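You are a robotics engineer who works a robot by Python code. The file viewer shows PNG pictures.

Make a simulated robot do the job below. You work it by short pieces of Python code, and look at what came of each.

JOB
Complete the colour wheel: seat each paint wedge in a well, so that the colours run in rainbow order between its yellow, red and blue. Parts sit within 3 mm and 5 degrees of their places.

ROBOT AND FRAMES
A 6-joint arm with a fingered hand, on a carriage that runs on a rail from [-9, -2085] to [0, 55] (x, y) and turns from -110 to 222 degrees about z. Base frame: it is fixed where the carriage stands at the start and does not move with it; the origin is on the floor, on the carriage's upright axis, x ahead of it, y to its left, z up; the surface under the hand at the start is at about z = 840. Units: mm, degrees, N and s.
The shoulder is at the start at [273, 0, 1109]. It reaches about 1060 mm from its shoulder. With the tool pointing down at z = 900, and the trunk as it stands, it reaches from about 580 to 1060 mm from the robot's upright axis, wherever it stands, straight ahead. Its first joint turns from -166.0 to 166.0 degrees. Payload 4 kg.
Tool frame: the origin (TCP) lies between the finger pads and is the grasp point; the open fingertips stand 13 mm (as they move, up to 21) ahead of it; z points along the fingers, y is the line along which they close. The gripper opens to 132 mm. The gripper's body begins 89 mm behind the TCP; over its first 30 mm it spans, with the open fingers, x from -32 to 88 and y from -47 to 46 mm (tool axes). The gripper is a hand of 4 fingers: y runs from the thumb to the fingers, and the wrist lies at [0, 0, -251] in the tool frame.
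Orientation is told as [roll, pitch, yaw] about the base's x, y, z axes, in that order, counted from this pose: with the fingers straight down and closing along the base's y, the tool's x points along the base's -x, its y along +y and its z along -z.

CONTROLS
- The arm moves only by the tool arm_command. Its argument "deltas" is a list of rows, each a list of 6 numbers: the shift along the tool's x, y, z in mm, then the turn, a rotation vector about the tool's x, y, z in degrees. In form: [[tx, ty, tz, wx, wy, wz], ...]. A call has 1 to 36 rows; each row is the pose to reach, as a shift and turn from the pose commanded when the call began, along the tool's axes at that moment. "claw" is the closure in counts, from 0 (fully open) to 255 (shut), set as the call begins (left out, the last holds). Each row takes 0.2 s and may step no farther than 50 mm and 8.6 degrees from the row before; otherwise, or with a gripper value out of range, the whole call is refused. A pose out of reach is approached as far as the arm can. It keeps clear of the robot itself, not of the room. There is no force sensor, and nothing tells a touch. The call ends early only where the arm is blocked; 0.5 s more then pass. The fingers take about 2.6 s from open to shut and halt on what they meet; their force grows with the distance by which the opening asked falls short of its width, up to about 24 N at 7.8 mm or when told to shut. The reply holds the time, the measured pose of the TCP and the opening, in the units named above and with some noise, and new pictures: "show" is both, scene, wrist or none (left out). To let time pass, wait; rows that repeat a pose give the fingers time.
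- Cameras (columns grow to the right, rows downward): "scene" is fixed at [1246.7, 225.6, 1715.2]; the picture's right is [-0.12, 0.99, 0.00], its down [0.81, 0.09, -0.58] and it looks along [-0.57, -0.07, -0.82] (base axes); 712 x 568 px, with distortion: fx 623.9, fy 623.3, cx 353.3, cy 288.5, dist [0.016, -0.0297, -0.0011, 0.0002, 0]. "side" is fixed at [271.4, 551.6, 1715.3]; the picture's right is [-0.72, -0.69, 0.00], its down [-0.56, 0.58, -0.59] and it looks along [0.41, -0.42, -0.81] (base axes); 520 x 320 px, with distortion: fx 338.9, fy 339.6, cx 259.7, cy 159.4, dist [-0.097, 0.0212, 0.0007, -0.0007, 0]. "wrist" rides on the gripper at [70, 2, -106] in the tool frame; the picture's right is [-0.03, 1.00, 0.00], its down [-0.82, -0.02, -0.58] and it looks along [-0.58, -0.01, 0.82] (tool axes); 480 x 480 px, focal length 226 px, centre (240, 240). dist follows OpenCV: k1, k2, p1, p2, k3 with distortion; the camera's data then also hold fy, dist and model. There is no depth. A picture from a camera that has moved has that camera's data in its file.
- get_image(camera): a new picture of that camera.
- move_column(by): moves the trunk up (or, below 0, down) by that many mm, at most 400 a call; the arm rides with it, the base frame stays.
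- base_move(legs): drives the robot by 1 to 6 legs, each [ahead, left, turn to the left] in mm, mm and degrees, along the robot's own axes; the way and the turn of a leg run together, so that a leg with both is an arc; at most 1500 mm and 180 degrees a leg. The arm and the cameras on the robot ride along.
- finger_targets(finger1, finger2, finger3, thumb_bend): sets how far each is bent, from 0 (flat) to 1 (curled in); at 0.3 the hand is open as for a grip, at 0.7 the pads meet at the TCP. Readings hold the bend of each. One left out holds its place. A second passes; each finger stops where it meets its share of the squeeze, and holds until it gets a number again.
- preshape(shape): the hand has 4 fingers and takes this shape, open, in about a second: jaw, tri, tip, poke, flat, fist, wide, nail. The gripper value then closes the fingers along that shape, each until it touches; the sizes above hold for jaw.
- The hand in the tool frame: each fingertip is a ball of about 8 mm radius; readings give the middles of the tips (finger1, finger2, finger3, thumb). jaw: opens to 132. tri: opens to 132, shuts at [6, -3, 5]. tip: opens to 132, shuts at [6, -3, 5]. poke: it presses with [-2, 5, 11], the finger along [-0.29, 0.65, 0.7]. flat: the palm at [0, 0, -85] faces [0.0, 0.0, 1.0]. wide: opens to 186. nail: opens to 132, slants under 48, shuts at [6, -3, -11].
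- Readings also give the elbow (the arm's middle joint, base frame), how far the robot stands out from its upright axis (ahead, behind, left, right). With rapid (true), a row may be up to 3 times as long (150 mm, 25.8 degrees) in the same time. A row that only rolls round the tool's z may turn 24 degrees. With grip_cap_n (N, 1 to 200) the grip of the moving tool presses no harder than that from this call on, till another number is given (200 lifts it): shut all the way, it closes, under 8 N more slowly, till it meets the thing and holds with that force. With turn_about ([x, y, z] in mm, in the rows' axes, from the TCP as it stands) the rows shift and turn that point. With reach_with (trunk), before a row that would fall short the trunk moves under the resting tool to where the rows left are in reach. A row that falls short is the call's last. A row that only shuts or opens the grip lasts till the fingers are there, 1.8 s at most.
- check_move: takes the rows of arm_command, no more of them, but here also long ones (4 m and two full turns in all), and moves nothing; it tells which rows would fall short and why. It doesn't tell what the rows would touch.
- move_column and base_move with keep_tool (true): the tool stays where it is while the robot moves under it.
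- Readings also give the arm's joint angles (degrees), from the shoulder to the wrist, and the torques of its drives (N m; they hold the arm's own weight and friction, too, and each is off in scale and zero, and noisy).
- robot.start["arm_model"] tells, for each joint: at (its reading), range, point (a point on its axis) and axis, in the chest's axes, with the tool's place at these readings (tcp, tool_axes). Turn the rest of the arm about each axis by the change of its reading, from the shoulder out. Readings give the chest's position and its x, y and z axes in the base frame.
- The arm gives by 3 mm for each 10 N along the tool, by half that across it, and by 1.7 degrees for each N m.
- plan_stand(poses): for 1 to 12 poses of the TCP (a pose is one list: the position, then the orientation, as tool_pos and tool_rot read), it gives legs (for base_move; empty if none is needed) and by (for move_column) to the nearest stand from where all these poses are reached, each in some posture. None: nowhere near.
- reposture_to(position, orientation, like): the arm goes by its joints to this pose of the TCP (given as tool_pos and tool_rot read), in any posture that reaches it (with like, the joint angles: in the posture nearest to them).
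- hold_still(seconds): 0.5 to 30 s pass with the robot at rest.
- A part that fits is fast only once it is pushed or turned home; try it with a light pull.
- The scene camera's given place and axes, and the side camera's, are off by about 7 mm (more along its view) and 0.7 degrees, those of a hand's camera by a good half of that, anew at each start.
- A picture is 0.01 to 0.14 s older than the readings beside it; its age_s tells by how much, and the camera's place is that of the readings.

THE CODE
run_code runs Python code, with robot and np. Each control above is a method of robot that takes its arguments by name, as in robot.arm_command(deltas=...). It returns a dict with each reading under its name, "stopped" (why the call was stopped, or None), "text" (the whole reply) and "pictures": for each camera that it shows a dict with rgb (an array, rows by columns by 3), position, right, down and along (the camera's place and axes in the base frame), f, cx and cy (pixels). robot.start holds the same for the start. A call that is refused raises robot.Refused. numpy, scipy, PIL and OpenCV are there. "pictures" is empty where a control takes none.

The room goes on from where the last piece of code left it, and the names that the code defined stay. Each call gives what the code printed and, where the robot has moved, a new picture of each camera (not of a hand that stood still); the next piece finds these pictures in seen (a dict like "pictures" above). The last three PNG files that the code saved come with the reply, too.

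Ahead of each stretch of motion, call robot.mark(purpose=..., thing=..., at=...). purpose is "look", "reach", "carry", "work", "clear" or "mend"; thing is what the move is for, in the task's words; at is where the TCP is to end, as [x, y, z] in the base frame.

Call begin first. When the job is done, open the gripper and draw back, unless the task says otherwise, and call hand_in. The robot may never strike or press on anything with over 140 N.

Request:
begin()

```text
The code runs in /workdir/runs/start0.
time: 0.0
tool_pos: [610.3, -124.3, 1080.2]
tool_rot: [-0.1, 0.0, 0.0]
opening: 132.1
shape: jaw
bend: [0.3, 0.3, 0.3, 0.3]
fingertips: [[18.9, 73.8, 5.2], [-18.1, 73.7, 4.7], [-17.1, -74.1, 5.6], [17.6, -73.5, 4.7]]
joint angles: [20.3, 0.2, 0.0, 128.3, 0.0, 51.5, -110.3]
joint torques: [0.5, -10.03, 0.35, -8.77, 0.12, -0.04, 0.03]
elbow: [313.7, -13.2, 1532.4]
trunk travel left (down, up): [-425.0, 203.0]
robot x, y, heading: [0.2, 1.8, -0.2]
stands out: [670.0, 300.0, 285.0, 2316.0]
chest position: [272.9, 1.1, 1108.8]
chest axes: [[1.0, 0.0, 0.0], [0.0, 1.0, 0.0], [0.0, 0.0, 1.0]]
at 0 s; pictures: scene, wrist, side
```

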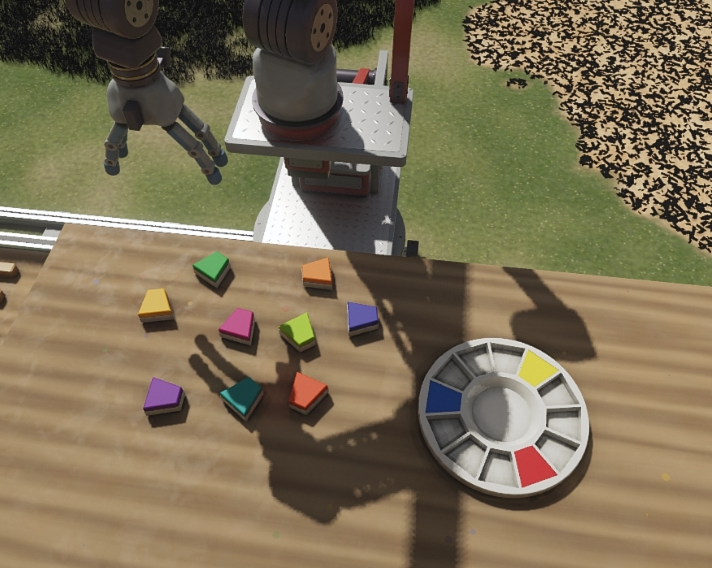

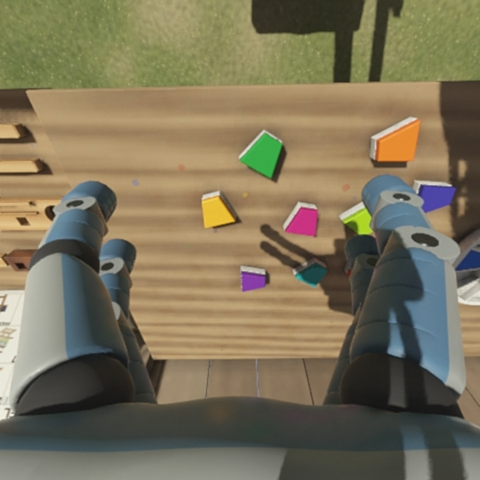

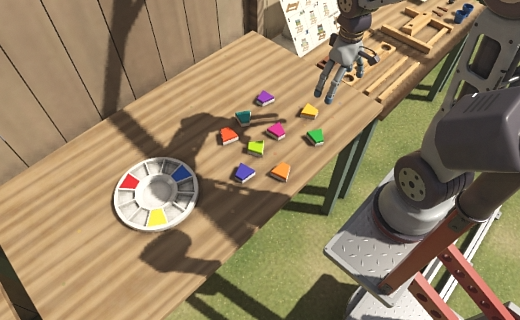

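```python
import cv2, pickle
from PIL import Image
S=robot.start
print(S.keys())
for k,v in S['pictures'].items():
    print(k,{a:(b if a!='rgb' else b.shape) for a,b in v.items()})
print(S['arm_model'])
def crop(p,x0,y0,x1,y1,s,name):
    im=p['rgb'] if isinstance(p,dict) else p
    c=cv2.resize(im[y0:y1,x0:x1],None,fx=s,fy=s,interpolation=cv2.INTER_CUBIC)
    Image.fromarray(c).save(name)
P=S['pictures']
crop(P['scene'],130,240,400,430,5,'a.png')
crop(P['scene'],405,325,605,510,6,'b.png')
crop(P['wrist'],180,100,480,310,4,'c.png')
```

```text
dict_keys(['stopped', 'text', 'time', 'tool_pos', 'tool_rot', 'opening', 'shape', 'bend', 'fingertips', 'joint angles', 'joint torques', 'elbow', 'trunk travel left (down, up)', 'robot x, y, heading', 'stands out', 'chest position', 'chest axes', 'pictures', 'arm_model'])
scene {'position': array([1246.7,  225.6, 1715.2]), 'right': array([-0.1158,  0.9933,  0.    ]), 'down': array([ 0.8126,  0.0948, -0.5751]), 'along': array([-0.5712, -0.0666, -0.8181]), 'f': 623.9, 'cx': 353.3, 'cy': 288.5, 'fy': 623.3, 'dist': array([ 0.016 , -0.0297, -0.0011,  0.0002,  0.    ]), 'model': 'radial', 'age_s': 0.02, 'rgb': (568, 712, 3)}
wrist {'position': array([ 541. , -123.4, 1183.7]), 'right': array([2.430e-02, 9.997e-01, 6.000e-04]), 'down': array([ 0.816 , -0.0201,  0.5777]), 'along': array([ 0.5776, -0.0135, -0.8162]), 'f': 226.1, 'cx': 240.0, 'cy': 240.0, 'age_s': 0.037, 'rgb': (480, 480, 3)}
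side {'position': array([ 271.4,  551.6, 1715.3]), 'right': array([-0.7192, -0.6948,  0.    ]), 'down': array([-0.5605,  0.5802, -0.591 ]), 'along': array([ 0.4106, -0.425 , -0.8067]), 'f': 338.9, 'cx': 259.7, 'cy': 159.4, 'fy': 339.6, 'dist': array([-0.097 ,  0.0212,  0.0007, -0.0007,  0.    ]), 'model': 'radial', 'age_s': 0.041, 'rgb': (320, 520, 3)}
{'at': [20.3, 0.17, 0.0, 128.33, 0.0, 51.5, -110.3], 'range': [[-164.0, 164.0], [-84.0, 118.0], [0.0, 0.0], [2.0, 147.0], [-164.0, 164.0], [-115.0, 115.0], [-172.0, 172.0]], 'point': [[0.0, 0.0, -162.5], [0.0, 0.0, 0.0], [0.4, -0.1, 127.2], [38.8, -14.3, 423.9], [150.5, -55.6, 380.3], [338.1, -125.1, 221.2], [338.1, -125.1, 151.2]], 'axis': [[0.0, 0.0, -1.0], [0.3469, 0.9379, 0.0], [0.0, 0.0, 0.0], [0.3469, 0.9379, 0.0], [0.734, -0.2715, -0.6225], [0.3468, 0.9379, 0.0], [0.0, 0.0, -1.0]], 'slides': [False, False, False, False, False, False, False], 'tcp': [338.1, -125.1, -30.2], 'tool_axes': [[-1.0, -0.0001, 0.0], [-0.0001, 1.0, 0.0], [0.0, 0.0, -1.0]]}
at 0 s; pictures: a.png, b.png, c.png
```

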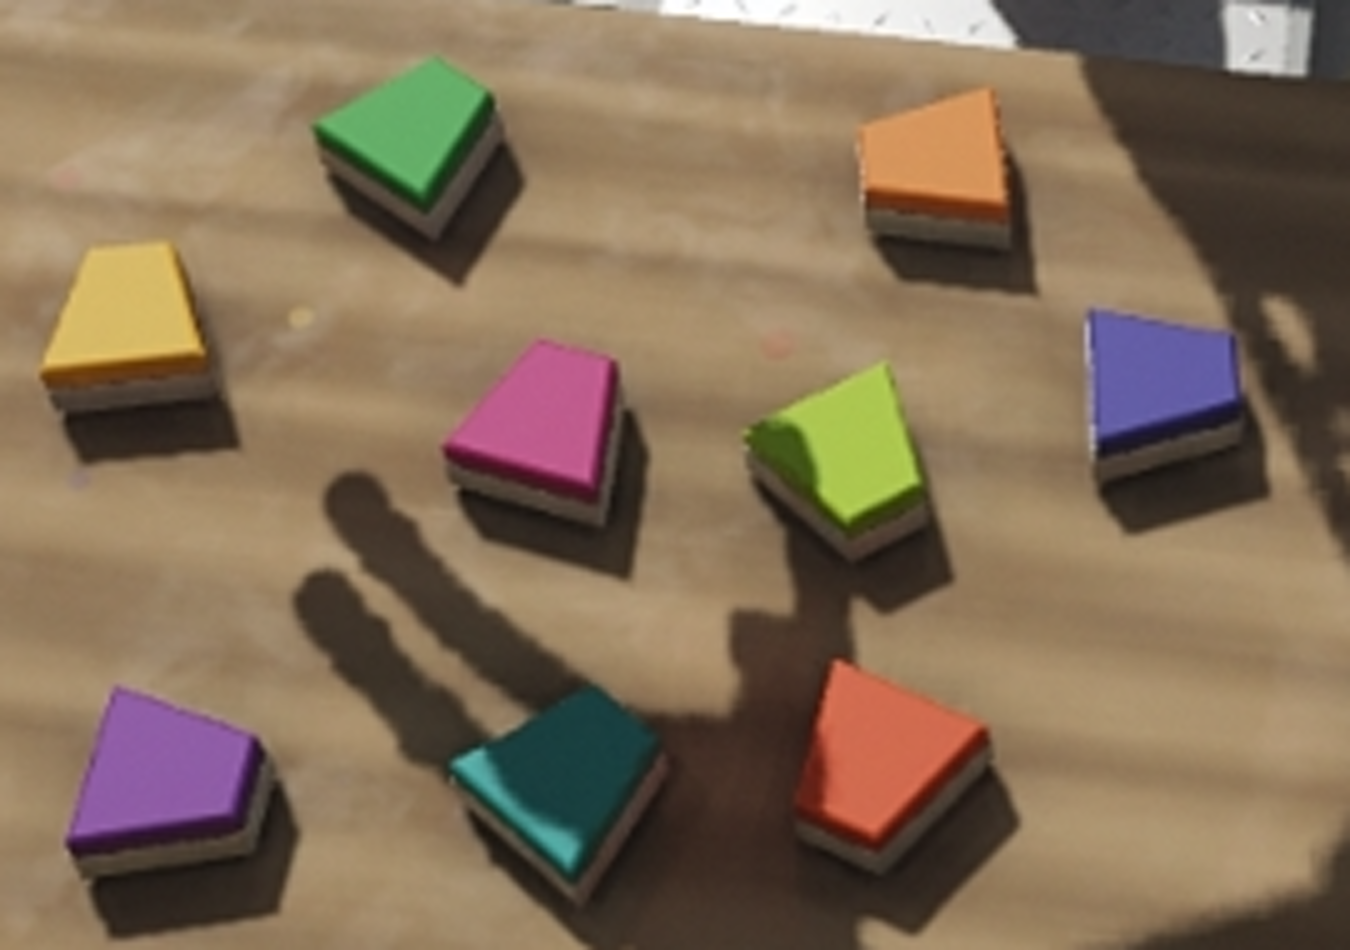

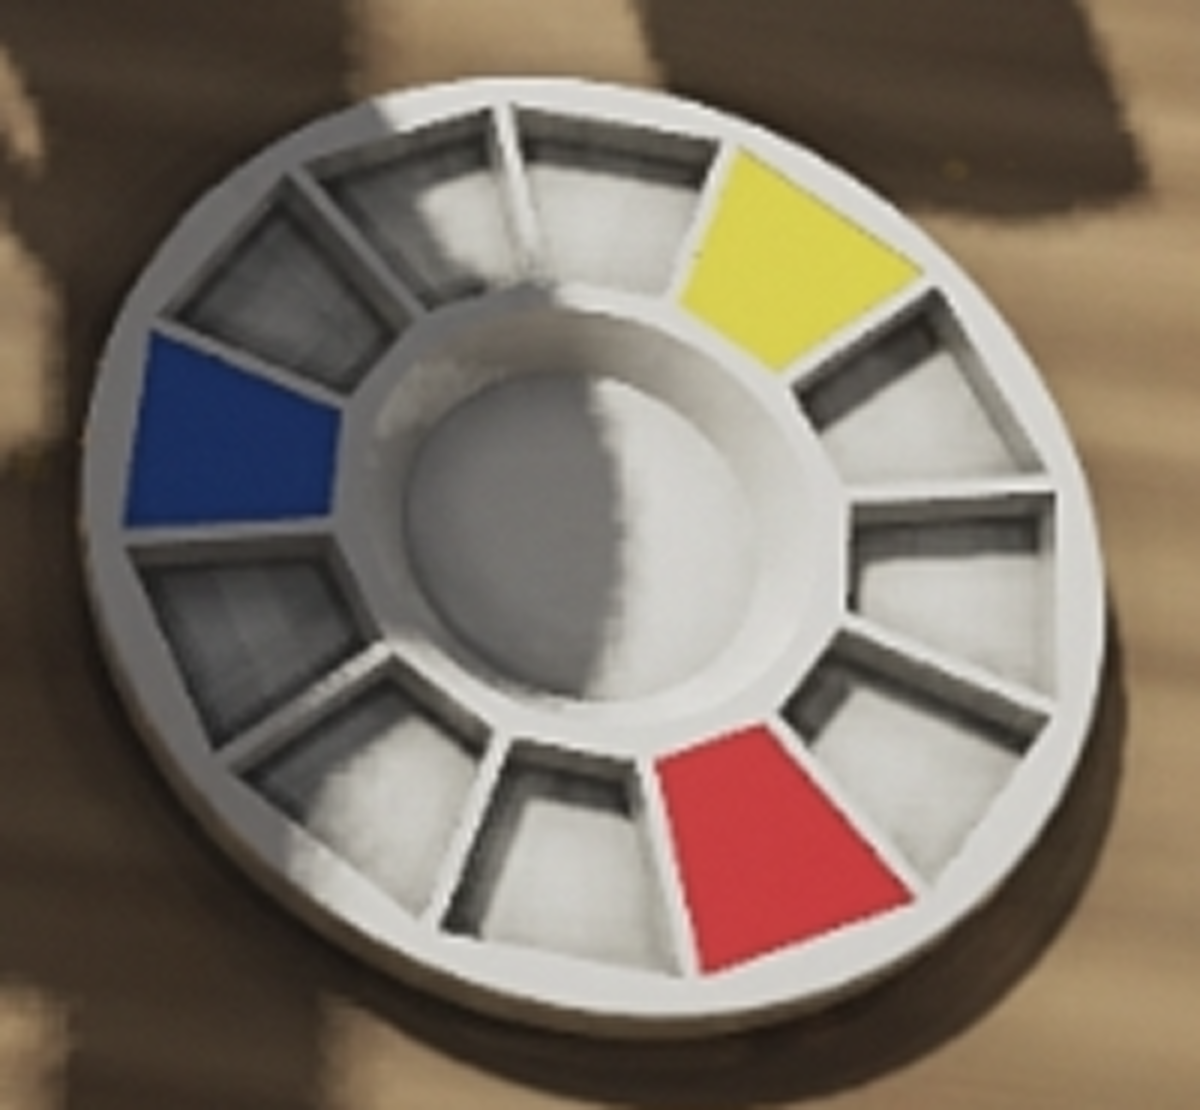

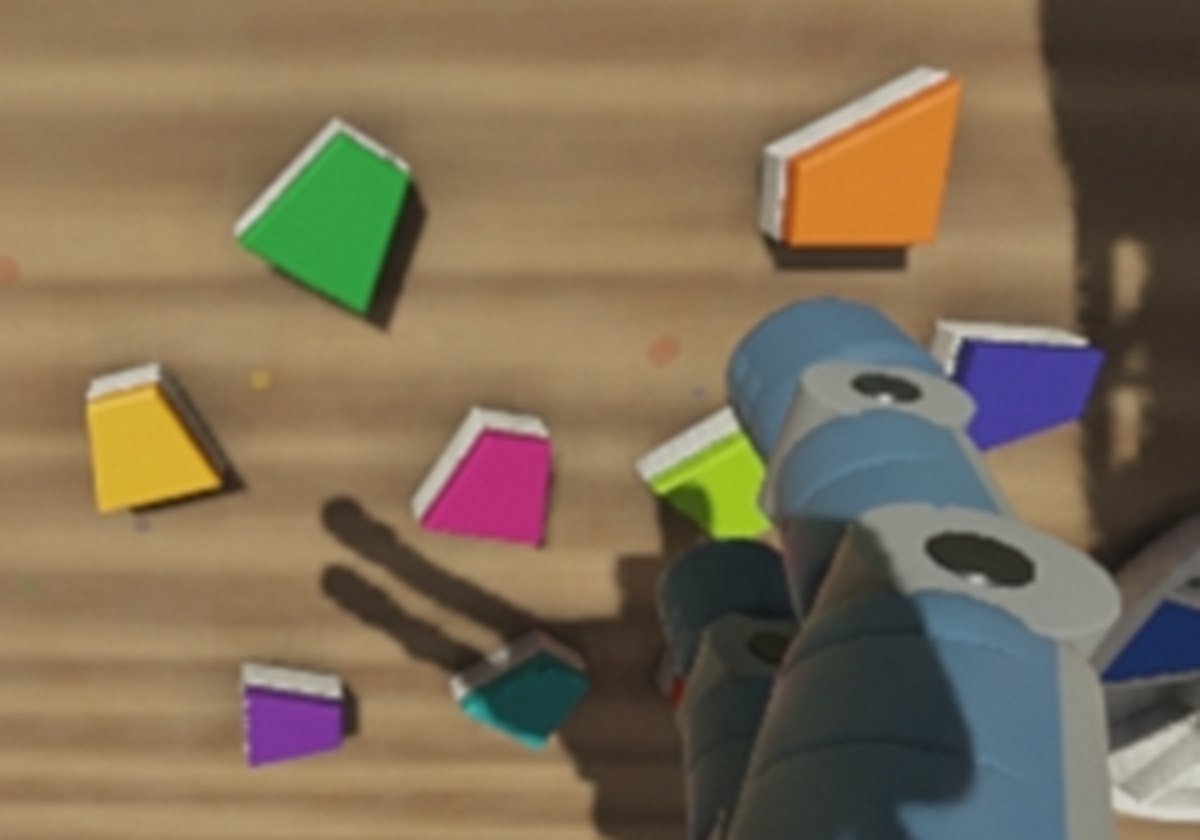

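```python
def grab(cam,n=6):
    ims=[];ps=[]
    for i in range(n):
        r=robot.get_image(camera=cam)
        p=r['pictures'][cam] if 'pictures' in r else r
        ims.append(p['rgb'].astype(float)); ps.append(p)
    q=dict(ps[-1]); q['rgb']=np.clip(np.mean(ims,0)+.5,0,255).astype(np.uint8)
    for k in ['position','right','down','along']:
        q[k]=np.mean([p[k] for p in ps],0)
    q['last']=r
    return q
sc0=grab('scene',8); sd0=grab('side',8); w0=grab('wrist',8)
print(w0['last'].keys(), w0['last'].get('text'))
print({k:w0[k] for k in ['position','right','down','along']})
def camR(p):
    M=np.array([p['right'],p['down'],p['along']],float)
    U,_,Vt=np.linalg.svd(M); return U@Vt
def camK(p):
    return np.array([[p['f'],0,p['cx']],[0,p.get('fy',p['f']),p['cy']],[0,0,1.]]), np.array(p.get('dist',np.zeros(5)),float)
def proj(p,X):
    X=np.atleast_2d(np.array(X,float)); R=camR(p); K,d=camK(p)
    Xc=(X-p['position'])@R.T
    x=Xc[:,0]/Xc[:,2]; y=Xc[:,1]/Xc[:,2]; r2=x*x+y*y
    k=1+d[0]*r2+d[1]*r2**2+d[4]*r2**3
    xd=x*k+2*d[2]*x*y+d[3]*(r2+2*x*x); yd=y*k+d[2]*(r2+2*y*y)+2*d[3]*x*y
    return np.c_[K[0,0]*xd+K[0,2],K[1,1]*yd+K[1,2]]
def ray(p,uv):
    K,d=camK(p); uv=np.atleast_2d(np.array(uv,float))
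    n=cv2.undistortPoints(uv.reshape(-1,1,2),K,d).reshape(-1,2)
    return np.c_[n,np.ones(len(n))]@camR(p)
def hit(p,uv,z):
    r=ray(p,uv); t=(z-p['position'][2])/r[:,2]
    return p['position']+r*t[:,None]
crop(sd0,100,80,340,240,6,'a.png')
crop(sc0,130,240,400,430,5,'b.png')
crop(w0,180,100,480,310,4,'c.png')
```

```text
dict_keys(['stopped', 'text', 'taken', 'pictures']) taken
{'position': array([ 541. , -123.4, 1183.7]), 'right': array([2.430e-02, 9.997e-01, 6.000e-04]), 'down': array([ 0.816 , -0.0201,  0.5777]), 'along': array([ 0.5776, -0.0135, -0.8162])}
at 0 s; pictures: a.png, b.png, c.png
```

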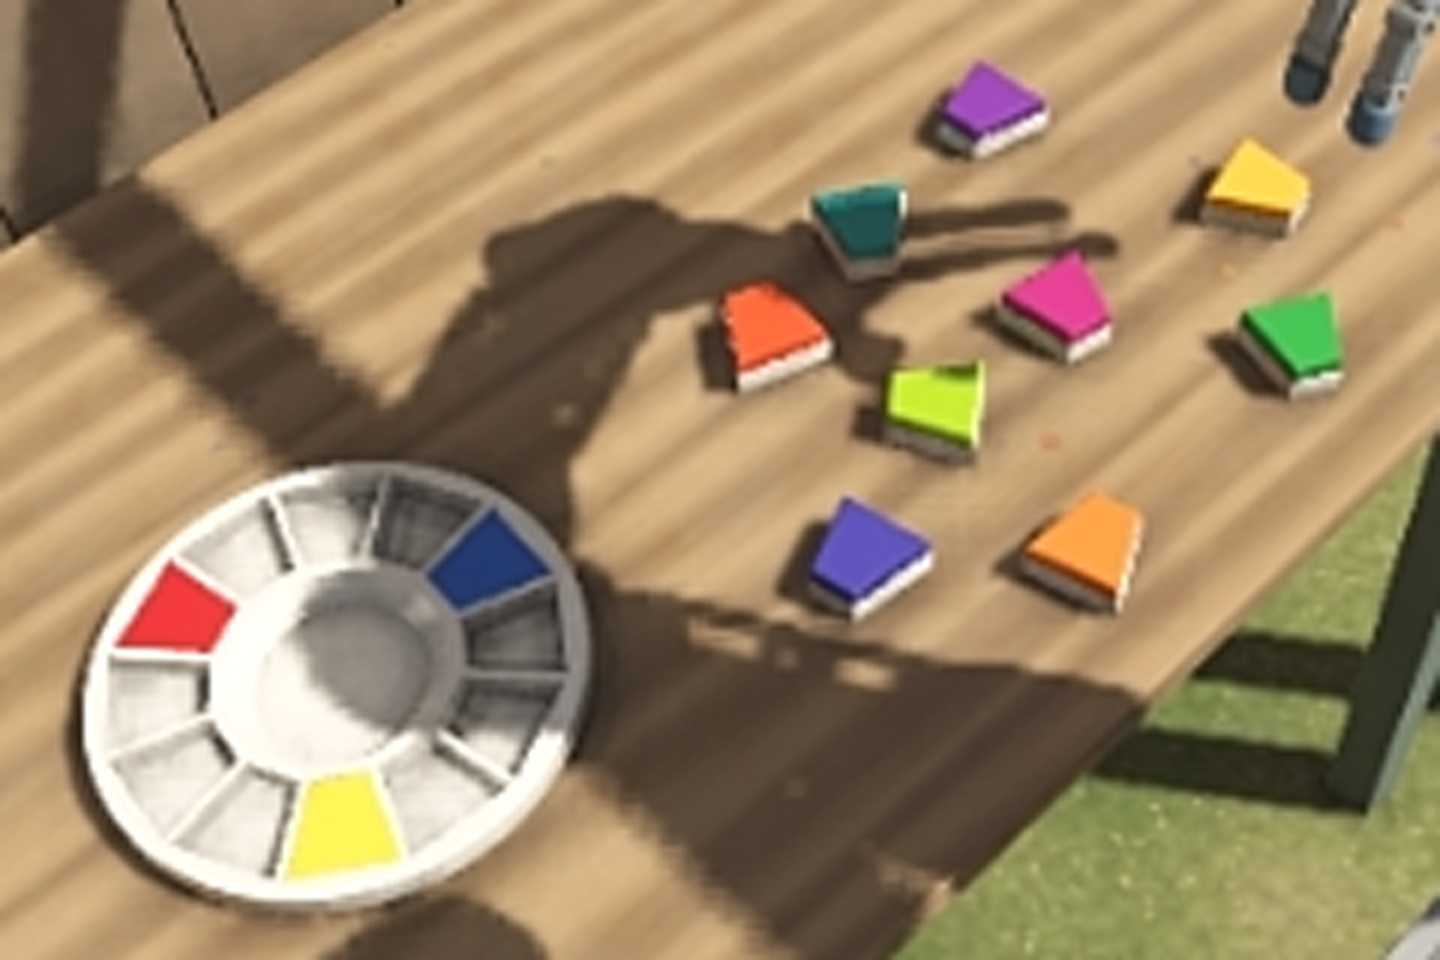

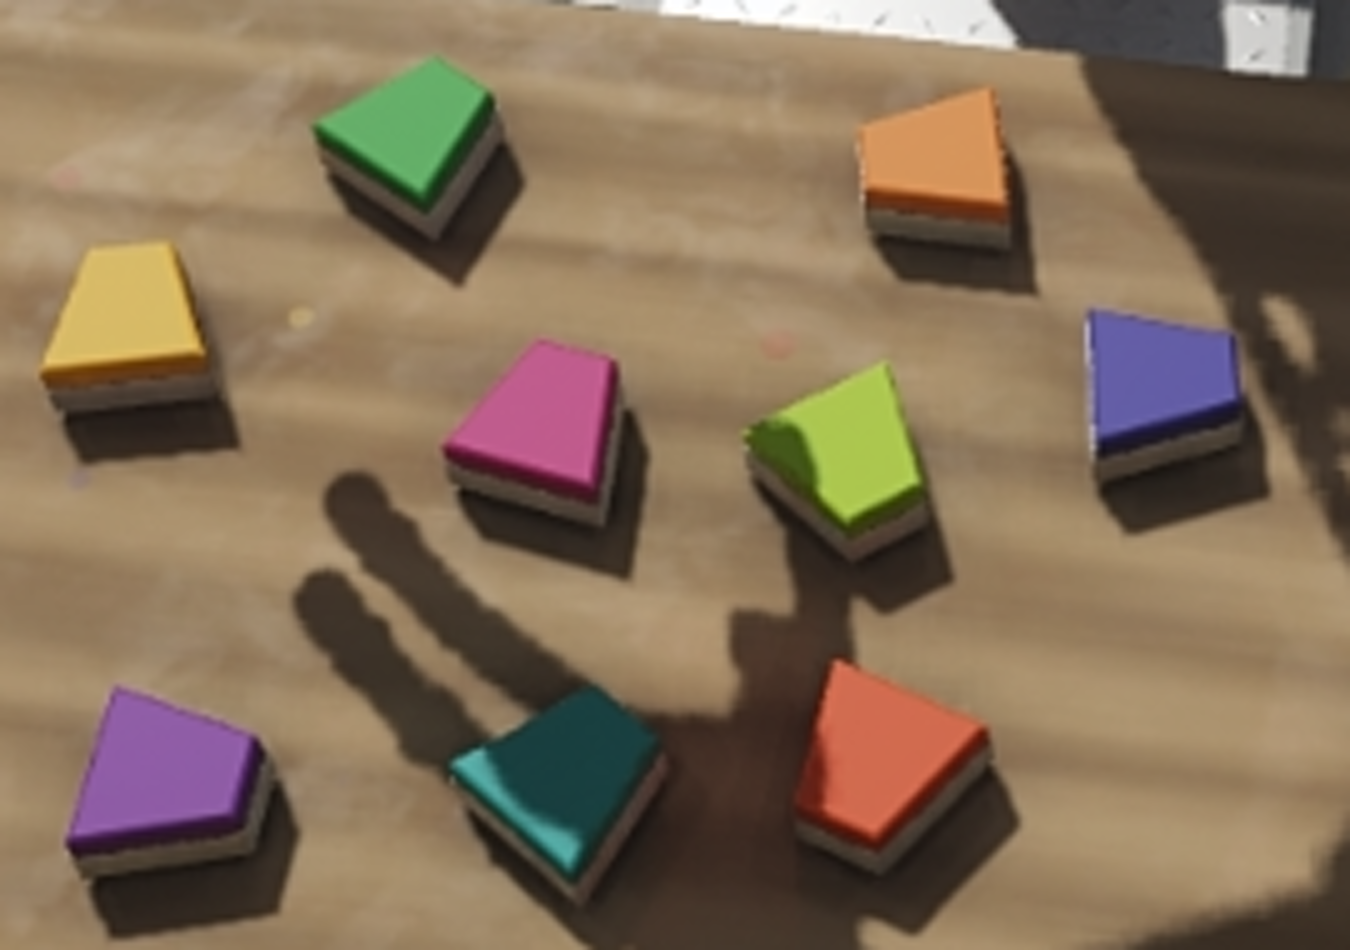

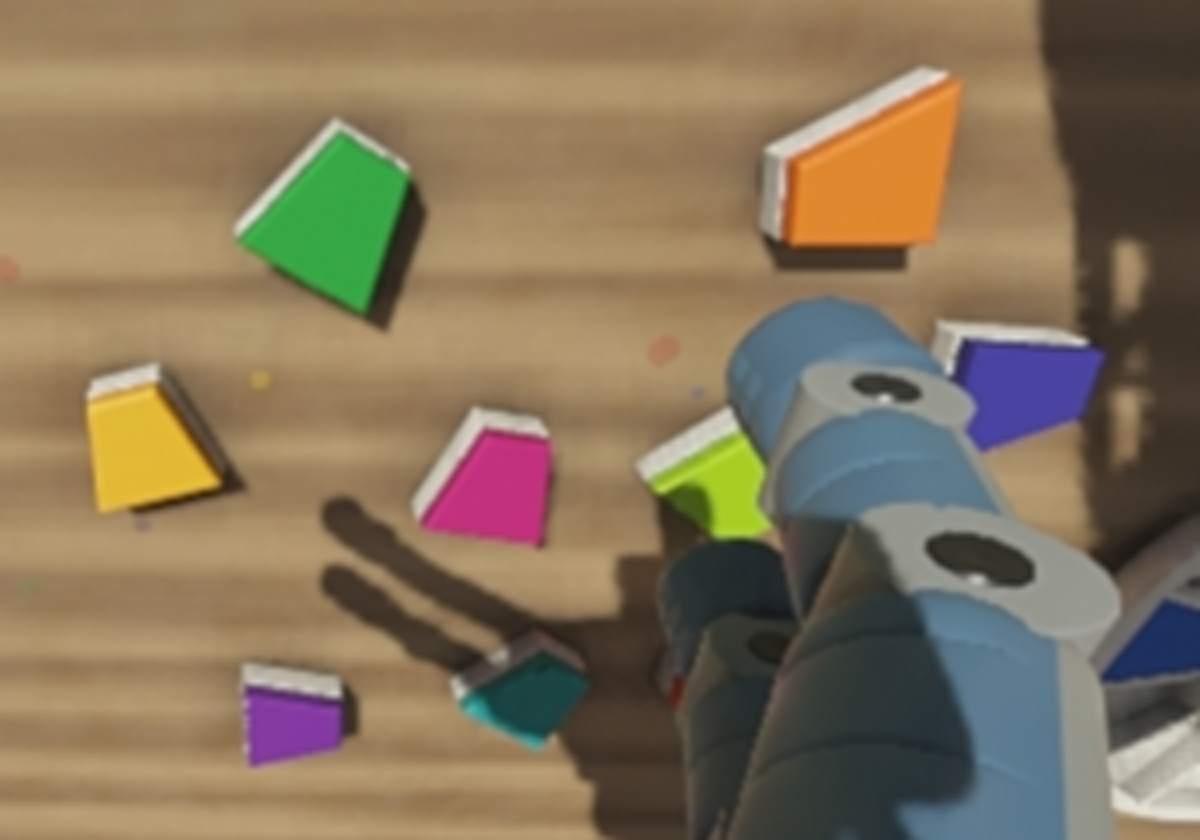

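```python
from scipy.optimize import least_squares
from scipy.spatial.transform import Rotation as Rot
def Z(pts,x0,y0,s): return np.array(pts,float)/s+[x0,y0]
scn={'green':[(437,57),(315,126),(420,197),(493,95)],
'orange':[(866,190),(1004,205),(992,88),(861,128)],
'amber':[(92,246),(43,370),(204,355),(171,242)],
'magenta':[(541,340),(445,447),(594,487),(614,358)],
'lime':[(920,482),(886,363),(745,433),(848,520)],
'indigo':[(1233,335),(1093,310),(1098,440),(1237,399)],
'purple':[(256,736),(118,687),(68,840),(232,812)],
'teal':[(592,685),(450,768),(570,868),(658,733)],
'verm':[(868,838),(986,725),(836,660),(797,798)]}
scn={k:Z(v,130,240,5) for k,v in scn.items()}
wr={'green':[(340,133),(243,243),(364,314),(409,177)],
'orange':[(797,243),(935,243),(962,80),(797,168)],
'amber':[(88,408),(99,514),(222,487),(153,393)],
'magenta':[(487,437),(424,529),(541,545),(550,444)],
'indigo':[(1103,353),(968,346),(981,451),(1084,415)],
'purple':[(342,707),(246,693),(251,768),(342,747)]}
wr={k:Z(v,180,100,4) for k,v in wr.items()}
sid={'purple':[(975,132),(1046,101),(981,62),(941,107)],
'amber':[(1308,182),(1249,139),(1205,194),(1290,206)][::1],
'green':[(1342,364),(1328,292),(1241,315),(1294,373)],
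'magenta':[(1108,310),(1077,252),(1001,297),(1068,338)],
'orange':[(1096,490),(1024,548),(1113,585),(1141,513)],
'indigo':[(810,562),(852,592),(929,541),(846,496)],
'verm':[(722,293),(738,369),(829,332),(765,281)],
'lime':[(886,409),(973,428),(981,363),(890,372)]}
sid={k:Z(v,100,80,6) for k,v in sid.items()}
for k in scn:
    a=hit(sc0,scn[k],860)
    print(k,a.mean(0).round(1),np.linalg.norm(a-np.roll(a,-1,0),axis=1).round(1))
    for p,d in ((w0,wr),(sd0,sid)):
        if k in d:
            a=hit(p,d[k],860); print('    ',a.mean(0).round(1),np.linalg.norm(a-np.roll(a,-1,0),axis=1).round(1))
```

```text
green [625.5 -89.6 860. ] [48.7 50.  47.9 27.2]
     [626.6 -91.1 860. ] [47.7 51.4 48.8 27.7]
     [637.5 -99.5 860. ] [52.2 53.3 48.6 27.7]
orange [619.4  88.5 860. ] [47.3 50.4 47.9 26.6]
     [620.   89.3 860. ] [48.5 52.9 50.6 26.2]
     [631.8  78.9 860. ] [52.6 49.7 47.1 26.9]
amber [ 711.6 -165.6  860. ] [49.8 51.6 48.8 26.1]
     [ 715.8 -167.6  860. ] [49.1 53.9 49.8 26.6]
     [ 727.6 -178.1  860. ] [47.5 54.4 49.7 23.2]
magenta [735.5 -18.6 860. ] [48.8 51.3 48.9 25.5]
     [737.3 -19.8 860. ] [48.4 52.4 49.5 26. ]
     [749.6 -27.9 860. ] [46.2 55.3 47.1 30.6]
lime [739.8  80.5 860. ] [46.8 51.6 47.3 26.2]
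     [755.4  70.5 860. ] [48.2 44.7 49.8 25.5]
indigo [698.4 177.7 860. ] [47.1 50.3 47.6 24.8]
     [698.1 181.  860. ] [52.4 51.6 36.7 26.6]
     [711.9 168.  860. ] [28.3 49.2 51.6 44.4]
purple [ 873.7 -103.5  860. ] [47.5 50.5 47.7 25. ]
     [ 875.8 -103.4  860. ] [48.6 53.8 49.2 28.5]
     [ 890.5 -113.3  860. ] [50.8 52.2 46.7 29.6]
teal [858.2  14.7 860. ] [48.5 50.6 48.9 26.8]
verm [845.  104.8 860. ] [50.1 51.4 46.9 25.2]
     [859.6  98.  860. ] [56.2 55.1 53.  25.2]
at 0 s; pictures: none, as the robot has not moved
```

```python
def crop2(p,x0,y0,x1,y1,s):
    im=p['rgb'] if isinstance(p,dict) else p
    return cv2.resize(im[y0:y1,x0:x1],None,fx=s,fy=s,interpolation=cv2.INTER_LANCZOS4)
a=np.hstack([crop2(sc0,212,300,267,355,12),crop2(sc0,135,370,190,425,12)])
b=np.hstack([crop2(w0,365,112,420,167,12),crop2(w0,275,190,330,245,12)])
Image.fromarray(np.vstack([a,b])).save('a.png')
crop(sc0,405,325,605,510,7,'b.png')
crop(sd0,105,150,205,240,12,'c.png')
```

```text
at 0 s; pictures: a.png, b.png, c.png
```

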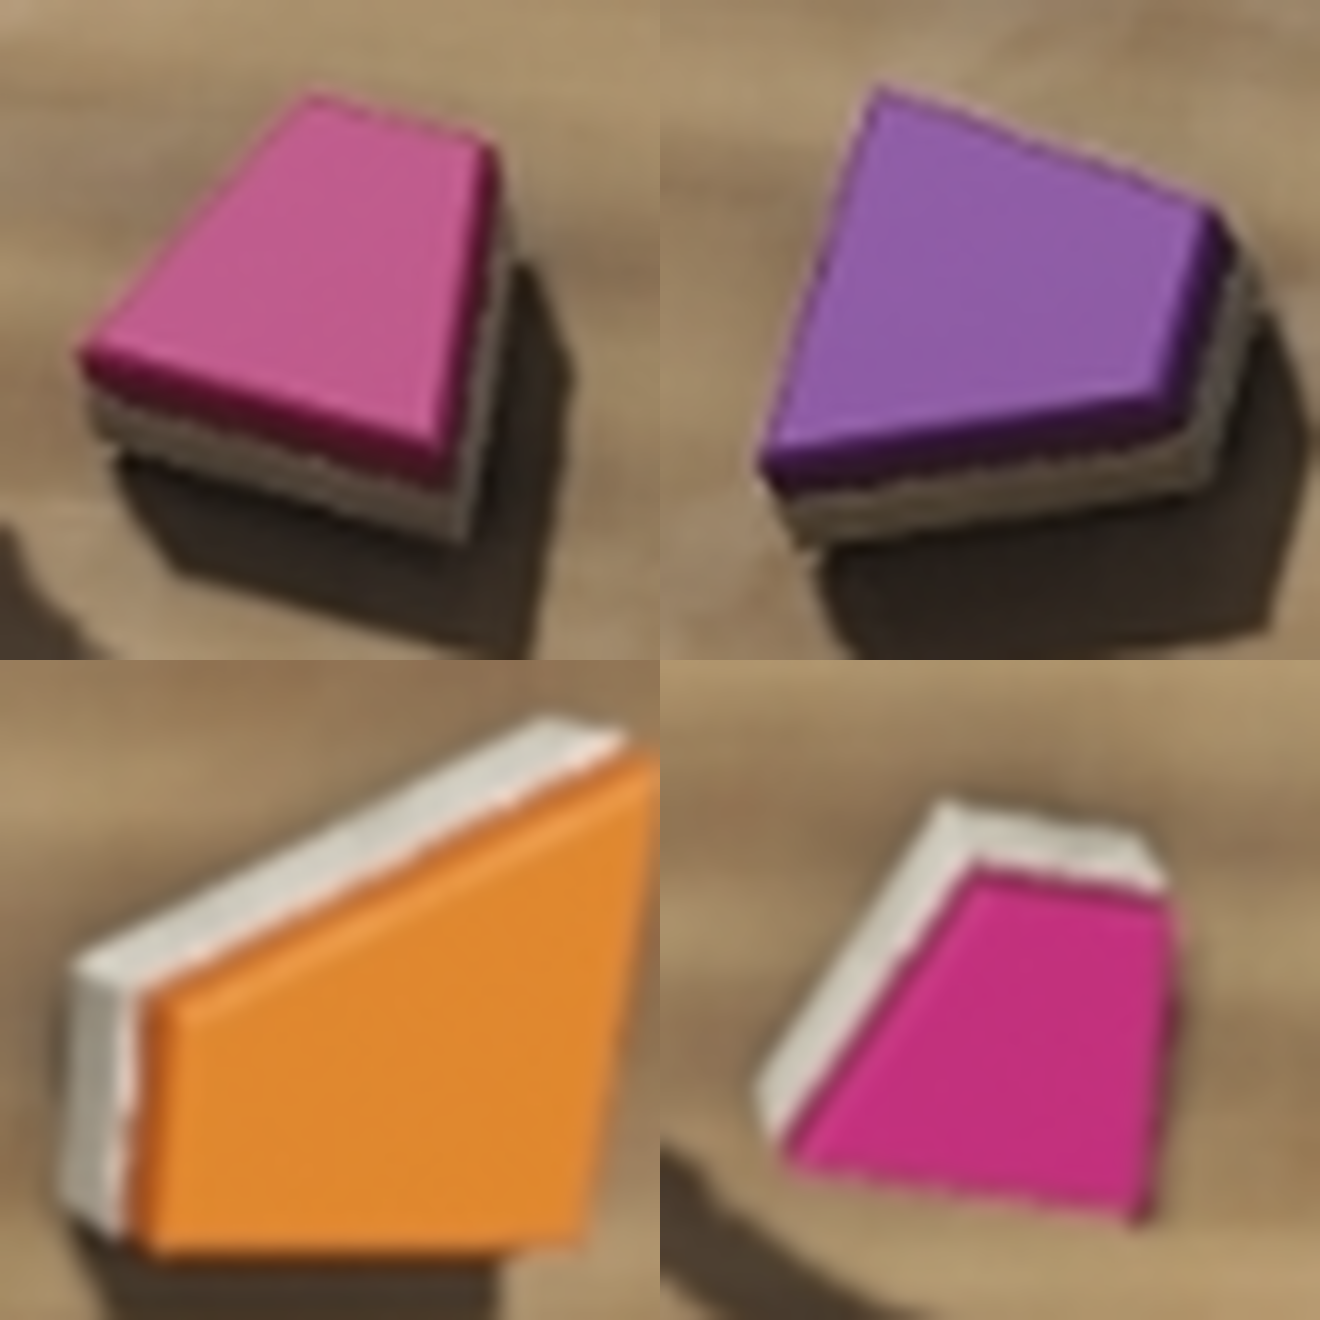

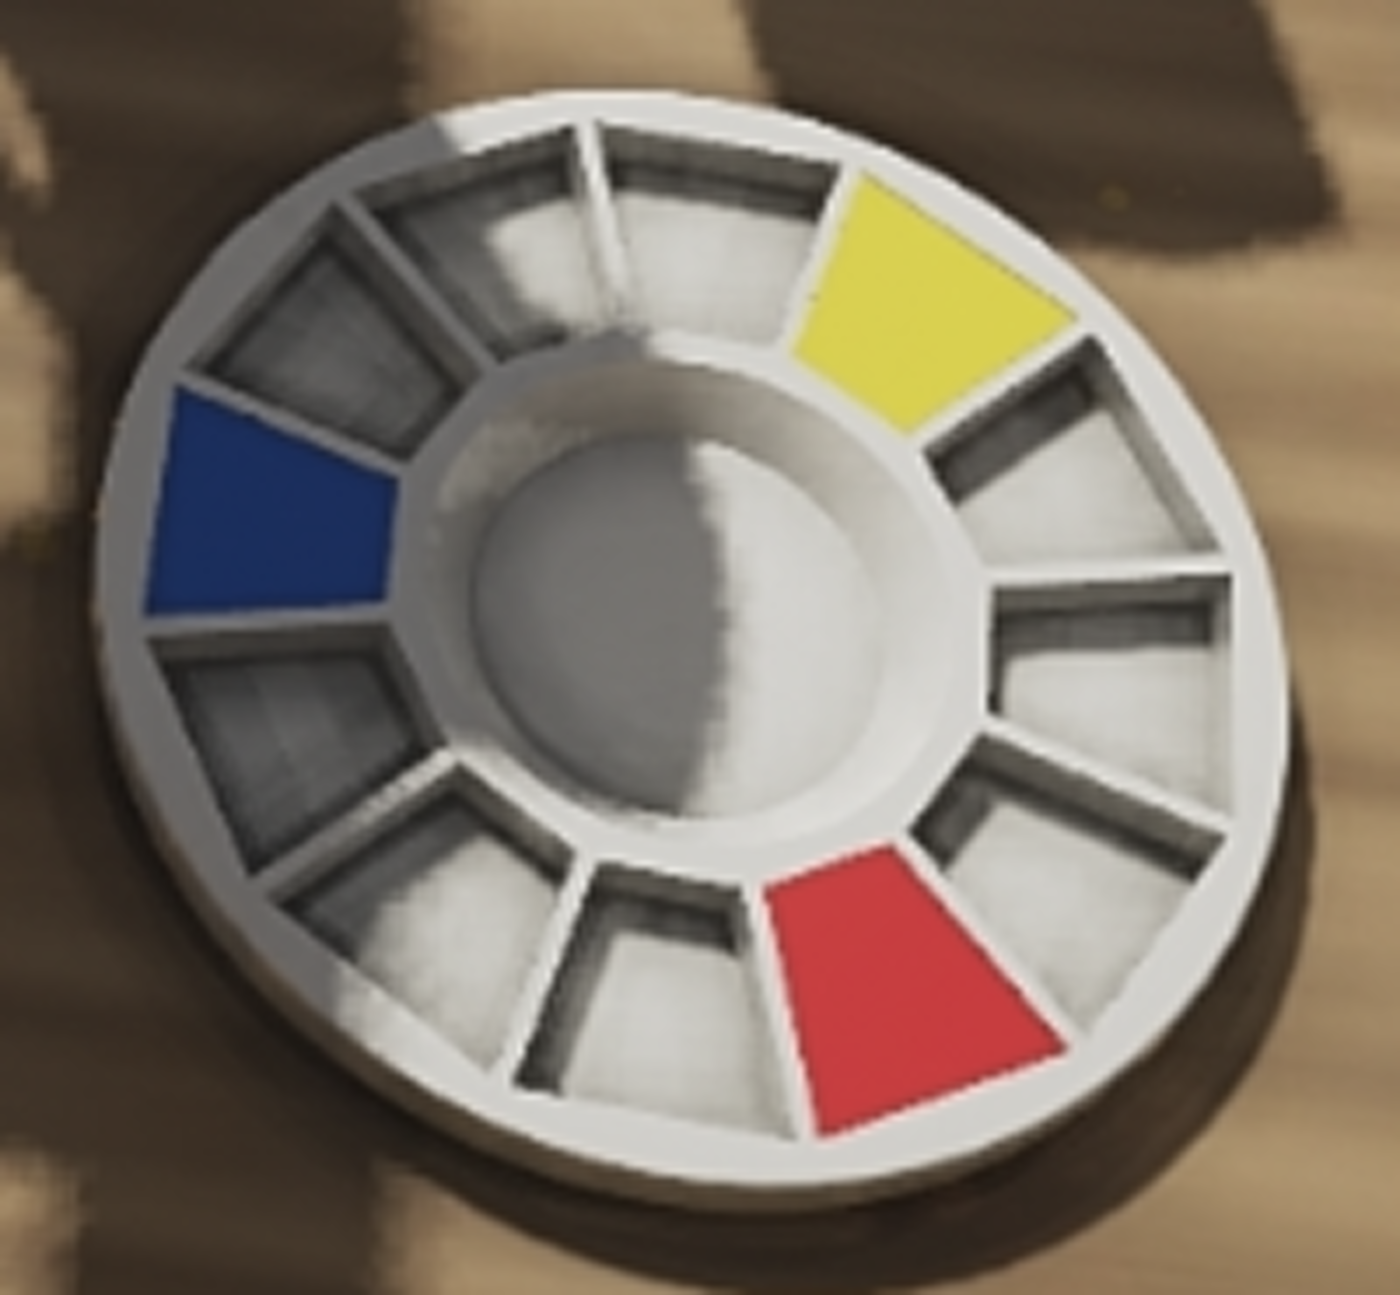

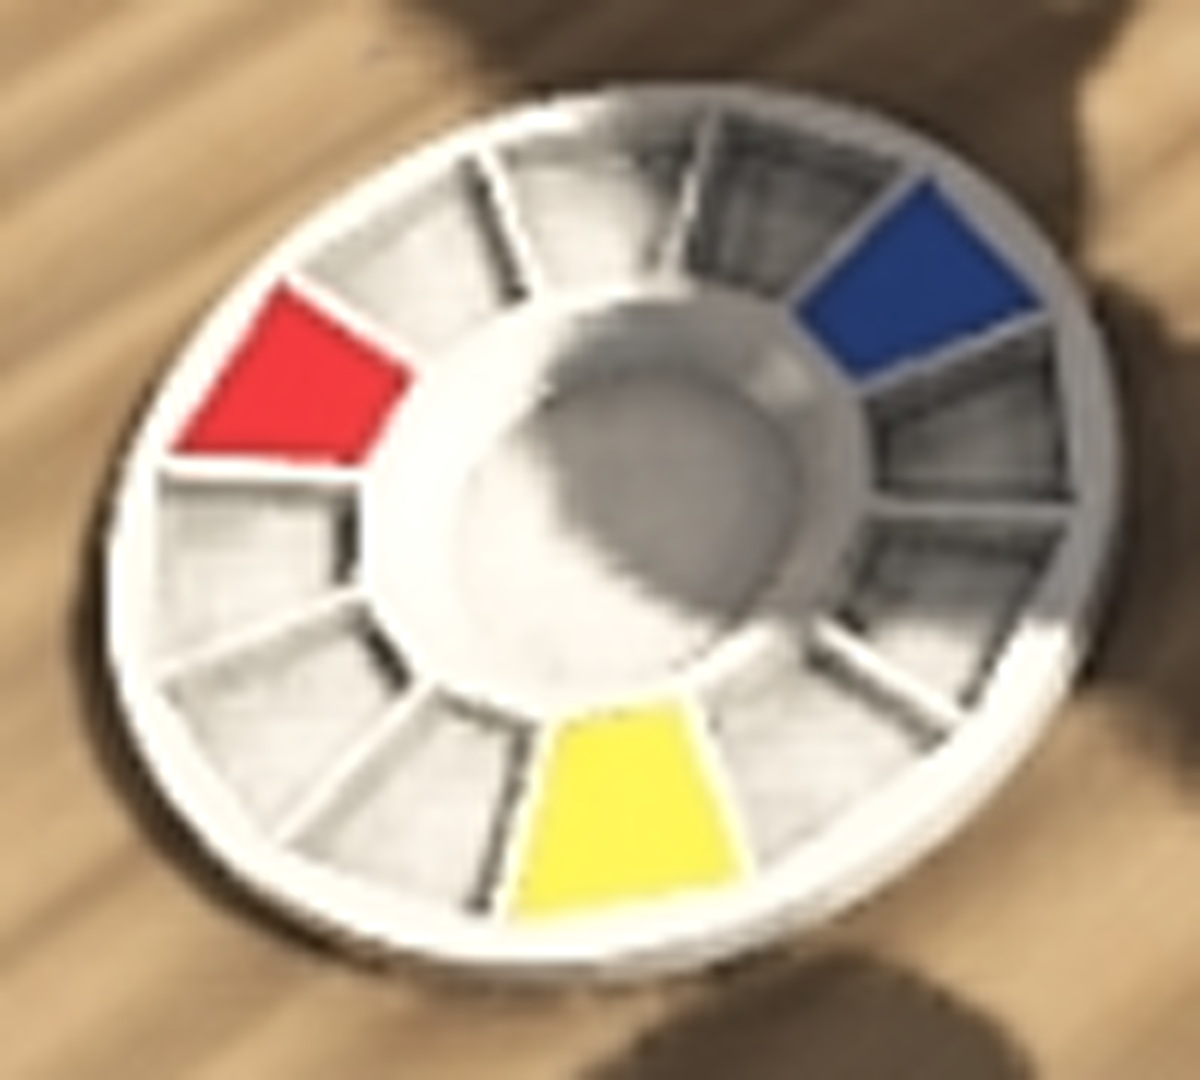

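```python
whs={'Y':Z([(908,436),(1075,317),(862,171),(791,354)],405,325,7),
'B':Z([(399,483),(177,385),(144,616),(386,599)],405,325,7),
'R':Z([(762,887),(819,1139),(1069,1049),(893,843)],405,325,7)}
whd={'Y':Z([(560,715),(508,922),(745,880),(682,692)],105,150,12),
'B':Z([(857,383),(1045,303),(929,175),(794,313)],105,150,12),
'R':Z([(415,374),(281,279),(166,455),(358,466)],105,150,12)}
for k in whs:
    a=hit(sc0,whs[k],858); print(k,a.mean(0).round(1),np.linalg.norm(a-np.roll(a,-1,0),axis=1).round(1))
    a=hit(sd0,whd[k],858); print('  ',a.mean(0).round(1),np.linalg.norm(a-np.roll(a,-1,0),axis=1).round(1))
sid['indigo']=Z([(852,592),(929,541),(846,496),(810,562)],100,80,6)
T15=np.tan(np.radians(15))
def trap(L,wm): # N1,W1,W2,N2 ; origin = mid length
    return np.array([[-L/2,-(wm/2-L/2*T15)],[L/2,-(wm/2+L/2*T15)],[L/2,wm/2+L/2*T15],[-L/2,wm/2-L/2*T15]])
def place(pts,x,y,th,z):
    c,s=np.cos(np.radians(th)),np.sin(np.radians(th))
    return np.c_[x+c*pts[:,0]-s*pts[:,1],y+s*pts[:,0]+c*pts[:,1],np.full(len(pts),z,float)]
def adj(p,d):
    q=dict(p); R=camR(p); R2=Rot.from_rotvec(np.radians(d[3:6])).as_matrix()@R
    q['position']=p['position']+d[:3]@R
    q['right'],q['down'],q['along']=R2
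    return q
names=list(scn)
def pose0(a):
    d=(a[1]+a[2]-a[0]-a[3]); return [*a.mean(0)[:2],np.degrees(np.arctan2(d[1],d[0]))]
x0=[0]*18+[860,46,38]+sum([pose0(hit(sc0,scn[k],860)) for k in names],[])
cY=hit(sc0,whs['Y'],858).mean(0); cc=np.mean([hit(sc0,whs[k],858).mean(0) for k in whs],0)
x0+=[cc[0],cc[1],np.degrees(np.arctan2(*(cY-cc)[[1,0]])),858,90,50,42]
print(x0[-7:])
def res(x):
    cs,cd,cw=adj(sc0,x[0:6]),adj(sd0,x[6:12]),adj(w0,x[12:18])
    zt,L,wm=x[18:21]; r=[]
    for i,k in enumerate(names):
        X=place(trap(L,wm),*x[21+3*i:24+3*i],zt)
        r.append((proj(cs,X)-scn[k]).ravel()/.4)
        if k in wr: r.append((proj(cw,X)-wr[k]).ravel()/.6)
        if k in sid: r.append((proj(cd,X)-sid[k]).ravel()/.6)
    wx,wy,wt,wz,Rm,Lw,ww=x[-7:]
    for k,a in (('Y',0),('B',120),('R',240)):
        X=place(trap(Lw,ww)+[Rm,0],wx,wy,wt+a,wz)
        r.append((proj(cs,X)-whs[k]).ravel()/.2); r.append((proj(cd,X)-whd[k]).ravel()/.3)
    r.append(x[0:6]/[4,4,7,.4,.4,.4]); r.append(x[6:12]/[4,4,7,.4,.4,.4]); r.append(x[12:18]/[2.5,2.5,4,.3,.3,.3])
    return np.concatenate(r)
f=least_squares(res,np.array(x0,float),loss='soft_l1')
x=f.x; np.set_printoptions(suppress=True,precision=2,linewidth=160)
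print(np.sqrt(np.mean(f.fun**2)));print(x[:18].reshape(3,6));print(x[18:21]);print(x[-7:])
for i,k in enumerate(names):print(k,x[21+3*i:24+3*i])
print(np.sqrt(np.diag(np.linalg.inv(f.jac.T@f.jac))))
X0=x.copy()
```

```text
Y [769.  450.6 858. ] [50.4 54.8 51.1 29.7]
   [777.1 444.7 858. ] [53.7 55.  53.9 29.2]
B [833.3 314.4 858. ] [51.5 54.9 51.4 27.3]
   [842.3 308.5 858. ] [50.8 52.9 51.7 28.4]
R [919.1 438.4 858. ] [51.1 55.2 50.7 29.5]
   [928.5 434.3 858. ] [50.3 55.8 50.  28.5]
[np.float64(840.4456515569955), np.float64(401.11525950041215), np.float64(145.33230962081103), 858, 90, 50, 42]
1.2983947742368136
[[-0.57  0.18 -0.26 -0.17  0.19  0.2 ]
 [ 0.93  1.78  0.4   0.2  -0.17 -0.01]
 [ 0.12  0.66 -0.19  0.44  0.06 -0.12]]
[867.15  46.38  38.4 ]
[838.74 397.22 145.57 861.66  86.8   49.19  41.85]
green [628.12 -92.03 -30.35]
orange [621.75  85.16 103.86]
amber [ 715.05 -167.15   13.67]
magenta [737.68 -21.14 -10.18]
lime [ 741.75   77.59 -141.75]
indigo [700.12 173.79 -79.75]
purple [ 875.59 -104.45  -88.66]
teal [859.73  12.61 -32.99]
verm [846.19 102.56 160.35]
[3.18 3.25 4.82 0.16 0.16 0.18 3.37 3.71 4.92 0.2  0.18 0.21 2.29 2.43 3.04 0.3  0.22 0.2  4.15 0.36 0.33 2.76 2.47 0.7  2.71 2.39 0.63 2.89 2.68 0.64 2.79
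 2.37 0.63 2.76 2.35 0.81 2.73 2.5  0.72 3.12 2.59 0.67 2.96 2.39 0.68 2.91 2.4  0.85 3.07 3.19 0.21 4.15 0.53 0.36 0.34]
at 0 s; pictures: none, as the robot has not moved
```

```python
W={k:X0[21+3*i:24+3*i].copy() for i,k in enumerate(names)}
wheel=X0[-7:].copy()
slot={'lime':1,'green':2,'teal':3,'indigo':5,'purple':6,'magenta':7,'verm':9,'orange':10,'amber':11}
def wellpose(k,wh=None):
    wh=wheel if wh is None else wh
    th=wh[2]+30*slot[k]; th=(th+180)%360-180
    return np.array([wh[0]+wh[4]*np.cos(np.radians(th)),wh[1]+wh[4]*np.sin(np.radians(th)),th])
R0=np.diag([-1.,1,-1])
def Rtool(rpy): return Rot.from_euler('xyz',rpy,degrees=True).as_matrix()@R0
def Ryaw(y): return Rtool([0,0,y])
cmd={'p':np.array(S['tool_pos'],float),'R':Ryaw(0),'yaw':0.}
def row(p,R):
    return list((cmd['R'].T@(np.array(p)-cmd['p'])))+list(np.degrees(Rot.from_matrix(cmd['R'].T@R).as_rotvec()))
for k in slot:
    w=wellpose(k); a=W[k]
    az=lambda q:np.degrees(np.arctan2(q[1],q[0]-273))
    wrap=lambda a:(a+180)%360-180
    print(k,a,w,'j7',round(wrap(az(a)-a[2])),round(wrap(az(w)-w[2])),'flip',round(wrap(az(a)-a[2]+180)),round(wrap(az(w)-w[2]+180)))
    for z in (868,915):
        r=robot.check_move(deltas=[row([w[0],w[1],z],Ryaw(0))]); print('   ',r['text'][:200])
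# depth of things from the scene picture
cs=adj(sc0,X0[:6]); cw=adj(w0,X0[12:18])
def zof(p,XY,uv):
    f=least_squares(lambda z:(proj(p,[XY[0],XY[1],z[0]])[0]-uv),[850.]); return f.x[0],f.fun
X=place(trap(47.5,39.6),*W['magenta'],0)
print('magenta W2 white bottom',zof(cs,X[2],Z([(463,545)],212,300,12)[0]),'top of white',zof(cs,X[2],Z([(455,492)],212,300,12)[0]))
X=place(trap(49.2,41.85)+[wheel[4],0],wheel[0],wheel[1],wheel[2]-60,0)
print('well floor',zof(cs,X[2],Z([(1212,603)],405,325,7)[0]),zof(cs,X[2],Z([(1231,574)],405,325,7)[0]))
# table spots
for a,b in (((778,346),(664,349)),((301,317),(260,380)),((79,478),(141,523)),((68,178),(6,269))):
    ua=Z([a],130,240,5)[0]; ub=Z([b],180,100,4)[0]
    f=least_squares(lambda X:np.r_[proj(cs,X)[0]-ua,proj(cw,X)[0]-ub],[700,0,840.]); print(f.x,f.fun)
```

```text
lime [ 741.75   77.59 -141.75] [752.2  403.93 175.57] j7 151 -135 flip -29 45
    every row is in reach
fingertips at the last pose, as now bent (base frame): [[735.0, 477.0, 862.0], [771.0, 477.0, 862.0], [771.0, 329.0, 862.0], [735.0, 329.0, 862.0]]
    every row is in reach
fingertips at the last pose, as now bent (base frame): [[735.0, 477.0, 909.0], [771.0, 477.0, 909.0], [771.0, 329.0, 909.0], [735.0, 329.0, 909.0]]
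green [628.12 -92.03 -30.35] [ 760.44  359.76 -154.43] j7 16 -169 flip -164 11
    every row is in reach
fingertips at the last pose, as now bent (base frame): [[743.0, 433.0, 862.0], [779.0, 433.0, 862.0], [779.0, 285.0, 862.0], [743.0, 285.0, 862.0]]
    every row is in reach
fingertips at the last pose, as now bent (base frame): [[743.0, 433.0, 909.0], [779.0, 433.0, 909.0], [779.0, 285.0, 909.0], [743.0, 285.0, 909.0]]
teal [859.73  12.61 -32.99] [ 789.66  325.62 -124.43] j7 34 157 flip -146 -23
    every row is in reach
fingertips at the last pose, as now bent (base frame): [[772.0, 399.0, 862.0], [808.0, 399.0, 862.0], [808.0, 251.0, 862.0], [772.0, 251.0, 862.0]]
    every row is in reach
fingertips at the last pose, as now bent (base frame): [[772.0, 399.0, 909.0], [808.0, 399.0, 909.0], [808.0, 251.0, 909.0], [772.0, 251.0, 909.0]]
indigo [700.12 173.79 -79.75] [876.21 318.92 -64.43] j7 102 92 flip -78 -88
    every row is in reach
fingertips at the last pose, as now bent (base frame): [[859.0, 392.0, 862.0], [895.0, 392.0, 862.0], [895.0, 244.0, 862.0], [859.0, 244.0, 862.0]]
    every row is in reach
fingertips at the last pose, as now bent (base frame): [[859.0, 392.0, 909.0], [895.0, 392.0, 909.0], [895.0, 244.0, 909.0], [859.0, 244.0, 909.0]]
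purple [ 875.59 -104.45  -88.66] [910.34 348.15 -34.43] j7 79 63 flip -101 -117
    every row is in reach
fingertips at the last pose, as now bent (base frame): [[893.0, 421.0, 862.0], [929.0, 421.0, 862.0], [929.0, 273.0, 862.0], [893.0, 273.0, 862.0]]
    every row is in reach
fingertips at the last pose, as now bent (base frame): [[893.0, 421.0, 909.0], [929.0, 421.0, 909.0], [929.0, 273.0, 909.0], [893.0, 273.0, 909.0]]
magenta [737.68 -21.14 -10.18] [925.29 390.52  -4.43] j7 8 35 flip -172 -145
    every row is in reach
fingertips at the last pose, as now bent (base frame): [[908.0, 464.0, 862.0], [944.0, 464.0, 862.0], [944.0, 316.0, 862.0], [908.0, 316.0, 862.0]]
    every row is in reach
fingertips at the last pose, as now bent (base frame): [[908.0, 464.0, 909.0], [944.0, 464.0, 909.0], [944.0, 316.0, 909.0], [908.0, 316.0, 909.0]]
verm [846.19 102.56 160.35] [887.82 468.82  55.57] j7 -150 -18 flip 30 162
    every row is in reach
fingertips at the last pose, as now bent (base frame): [[870.0, 542.0, 862.0], [906.0, 542.0, 862.0], [906.0, 394.0, 862.0], [870.0, 394.0, 862.0]]
    every row is in reach
fingertips at the last pose, as now bent (base frame): [[870.0, 542.0, 909.0], [906.0, 542.0, 909.0], [906.0, 394.0, 909.0], [870.0, 394.0, 909.0]]
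orange [621.75  85.16 103.86] [845.44 483.77  85.57] j7 -90 -45 flip 90 135
    every row is in reach
fingertips at the last pose, as now bent (base frame): [[828.0, 557.0, 862.0], [864.0, 557.0, 862.0], [864.0, 409.0, 862.0], [828.0, 409.0, 862.0]]
    every row is in reach
fingertips at the last pose, as now bent (base frame): [[828.0, 557.0, 909.0], [864.0, 557.0, 909.0], [864.0, 409.0, 909.0], [828.0, 409.0, 909.0]]
amber [ 715.05 -167.15   13.67] [801.27 475.53 115.57] j7 -34 -74 flip 146 106
    every row is in reach
fingertips at the last pose, as now bent (base frame): [[784.0, 549.0, 862.0], [820.0, 549.0, 862.0], [820.0, 401.0, 862.0], [784.0, 401.0, 862.0]]
    every row is in reach
fingertips at the last pose, as now bent (base frame): [[784.0, 549.0, 909.0], [820.0, 549.0, 909.0], [820.0, 401.0, 909.0], [784.0, 401.0, 909.0]]
magenta W2 white bottom (np.float64(843.290276502294), array([ 0.49, -0.13])) top of white (np.float64(856.859976752853), array([ 0.01, -0.  ]))
well floor (np.float64(847.0226539925416), array([-0.39, -0.27])) (np.float64(861.3600143668543), array([-0.25, -0.18]))
[688.91  42.66 841.17] [ 0.2  -0.1  -0.17  0.08]
[ 697.46 -119.04  842.  ] [ 0.05 -0.01 -0.05  0.02]
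[ 766.85 -174.2   840.44] [ 0.1   0.01 -0.1   0.04]
[ 649.94 -215.02  841.24] [ 0.28  0.03 -0.23  0.1 ]
at 0 s; pictures: scene, wrist, side
```

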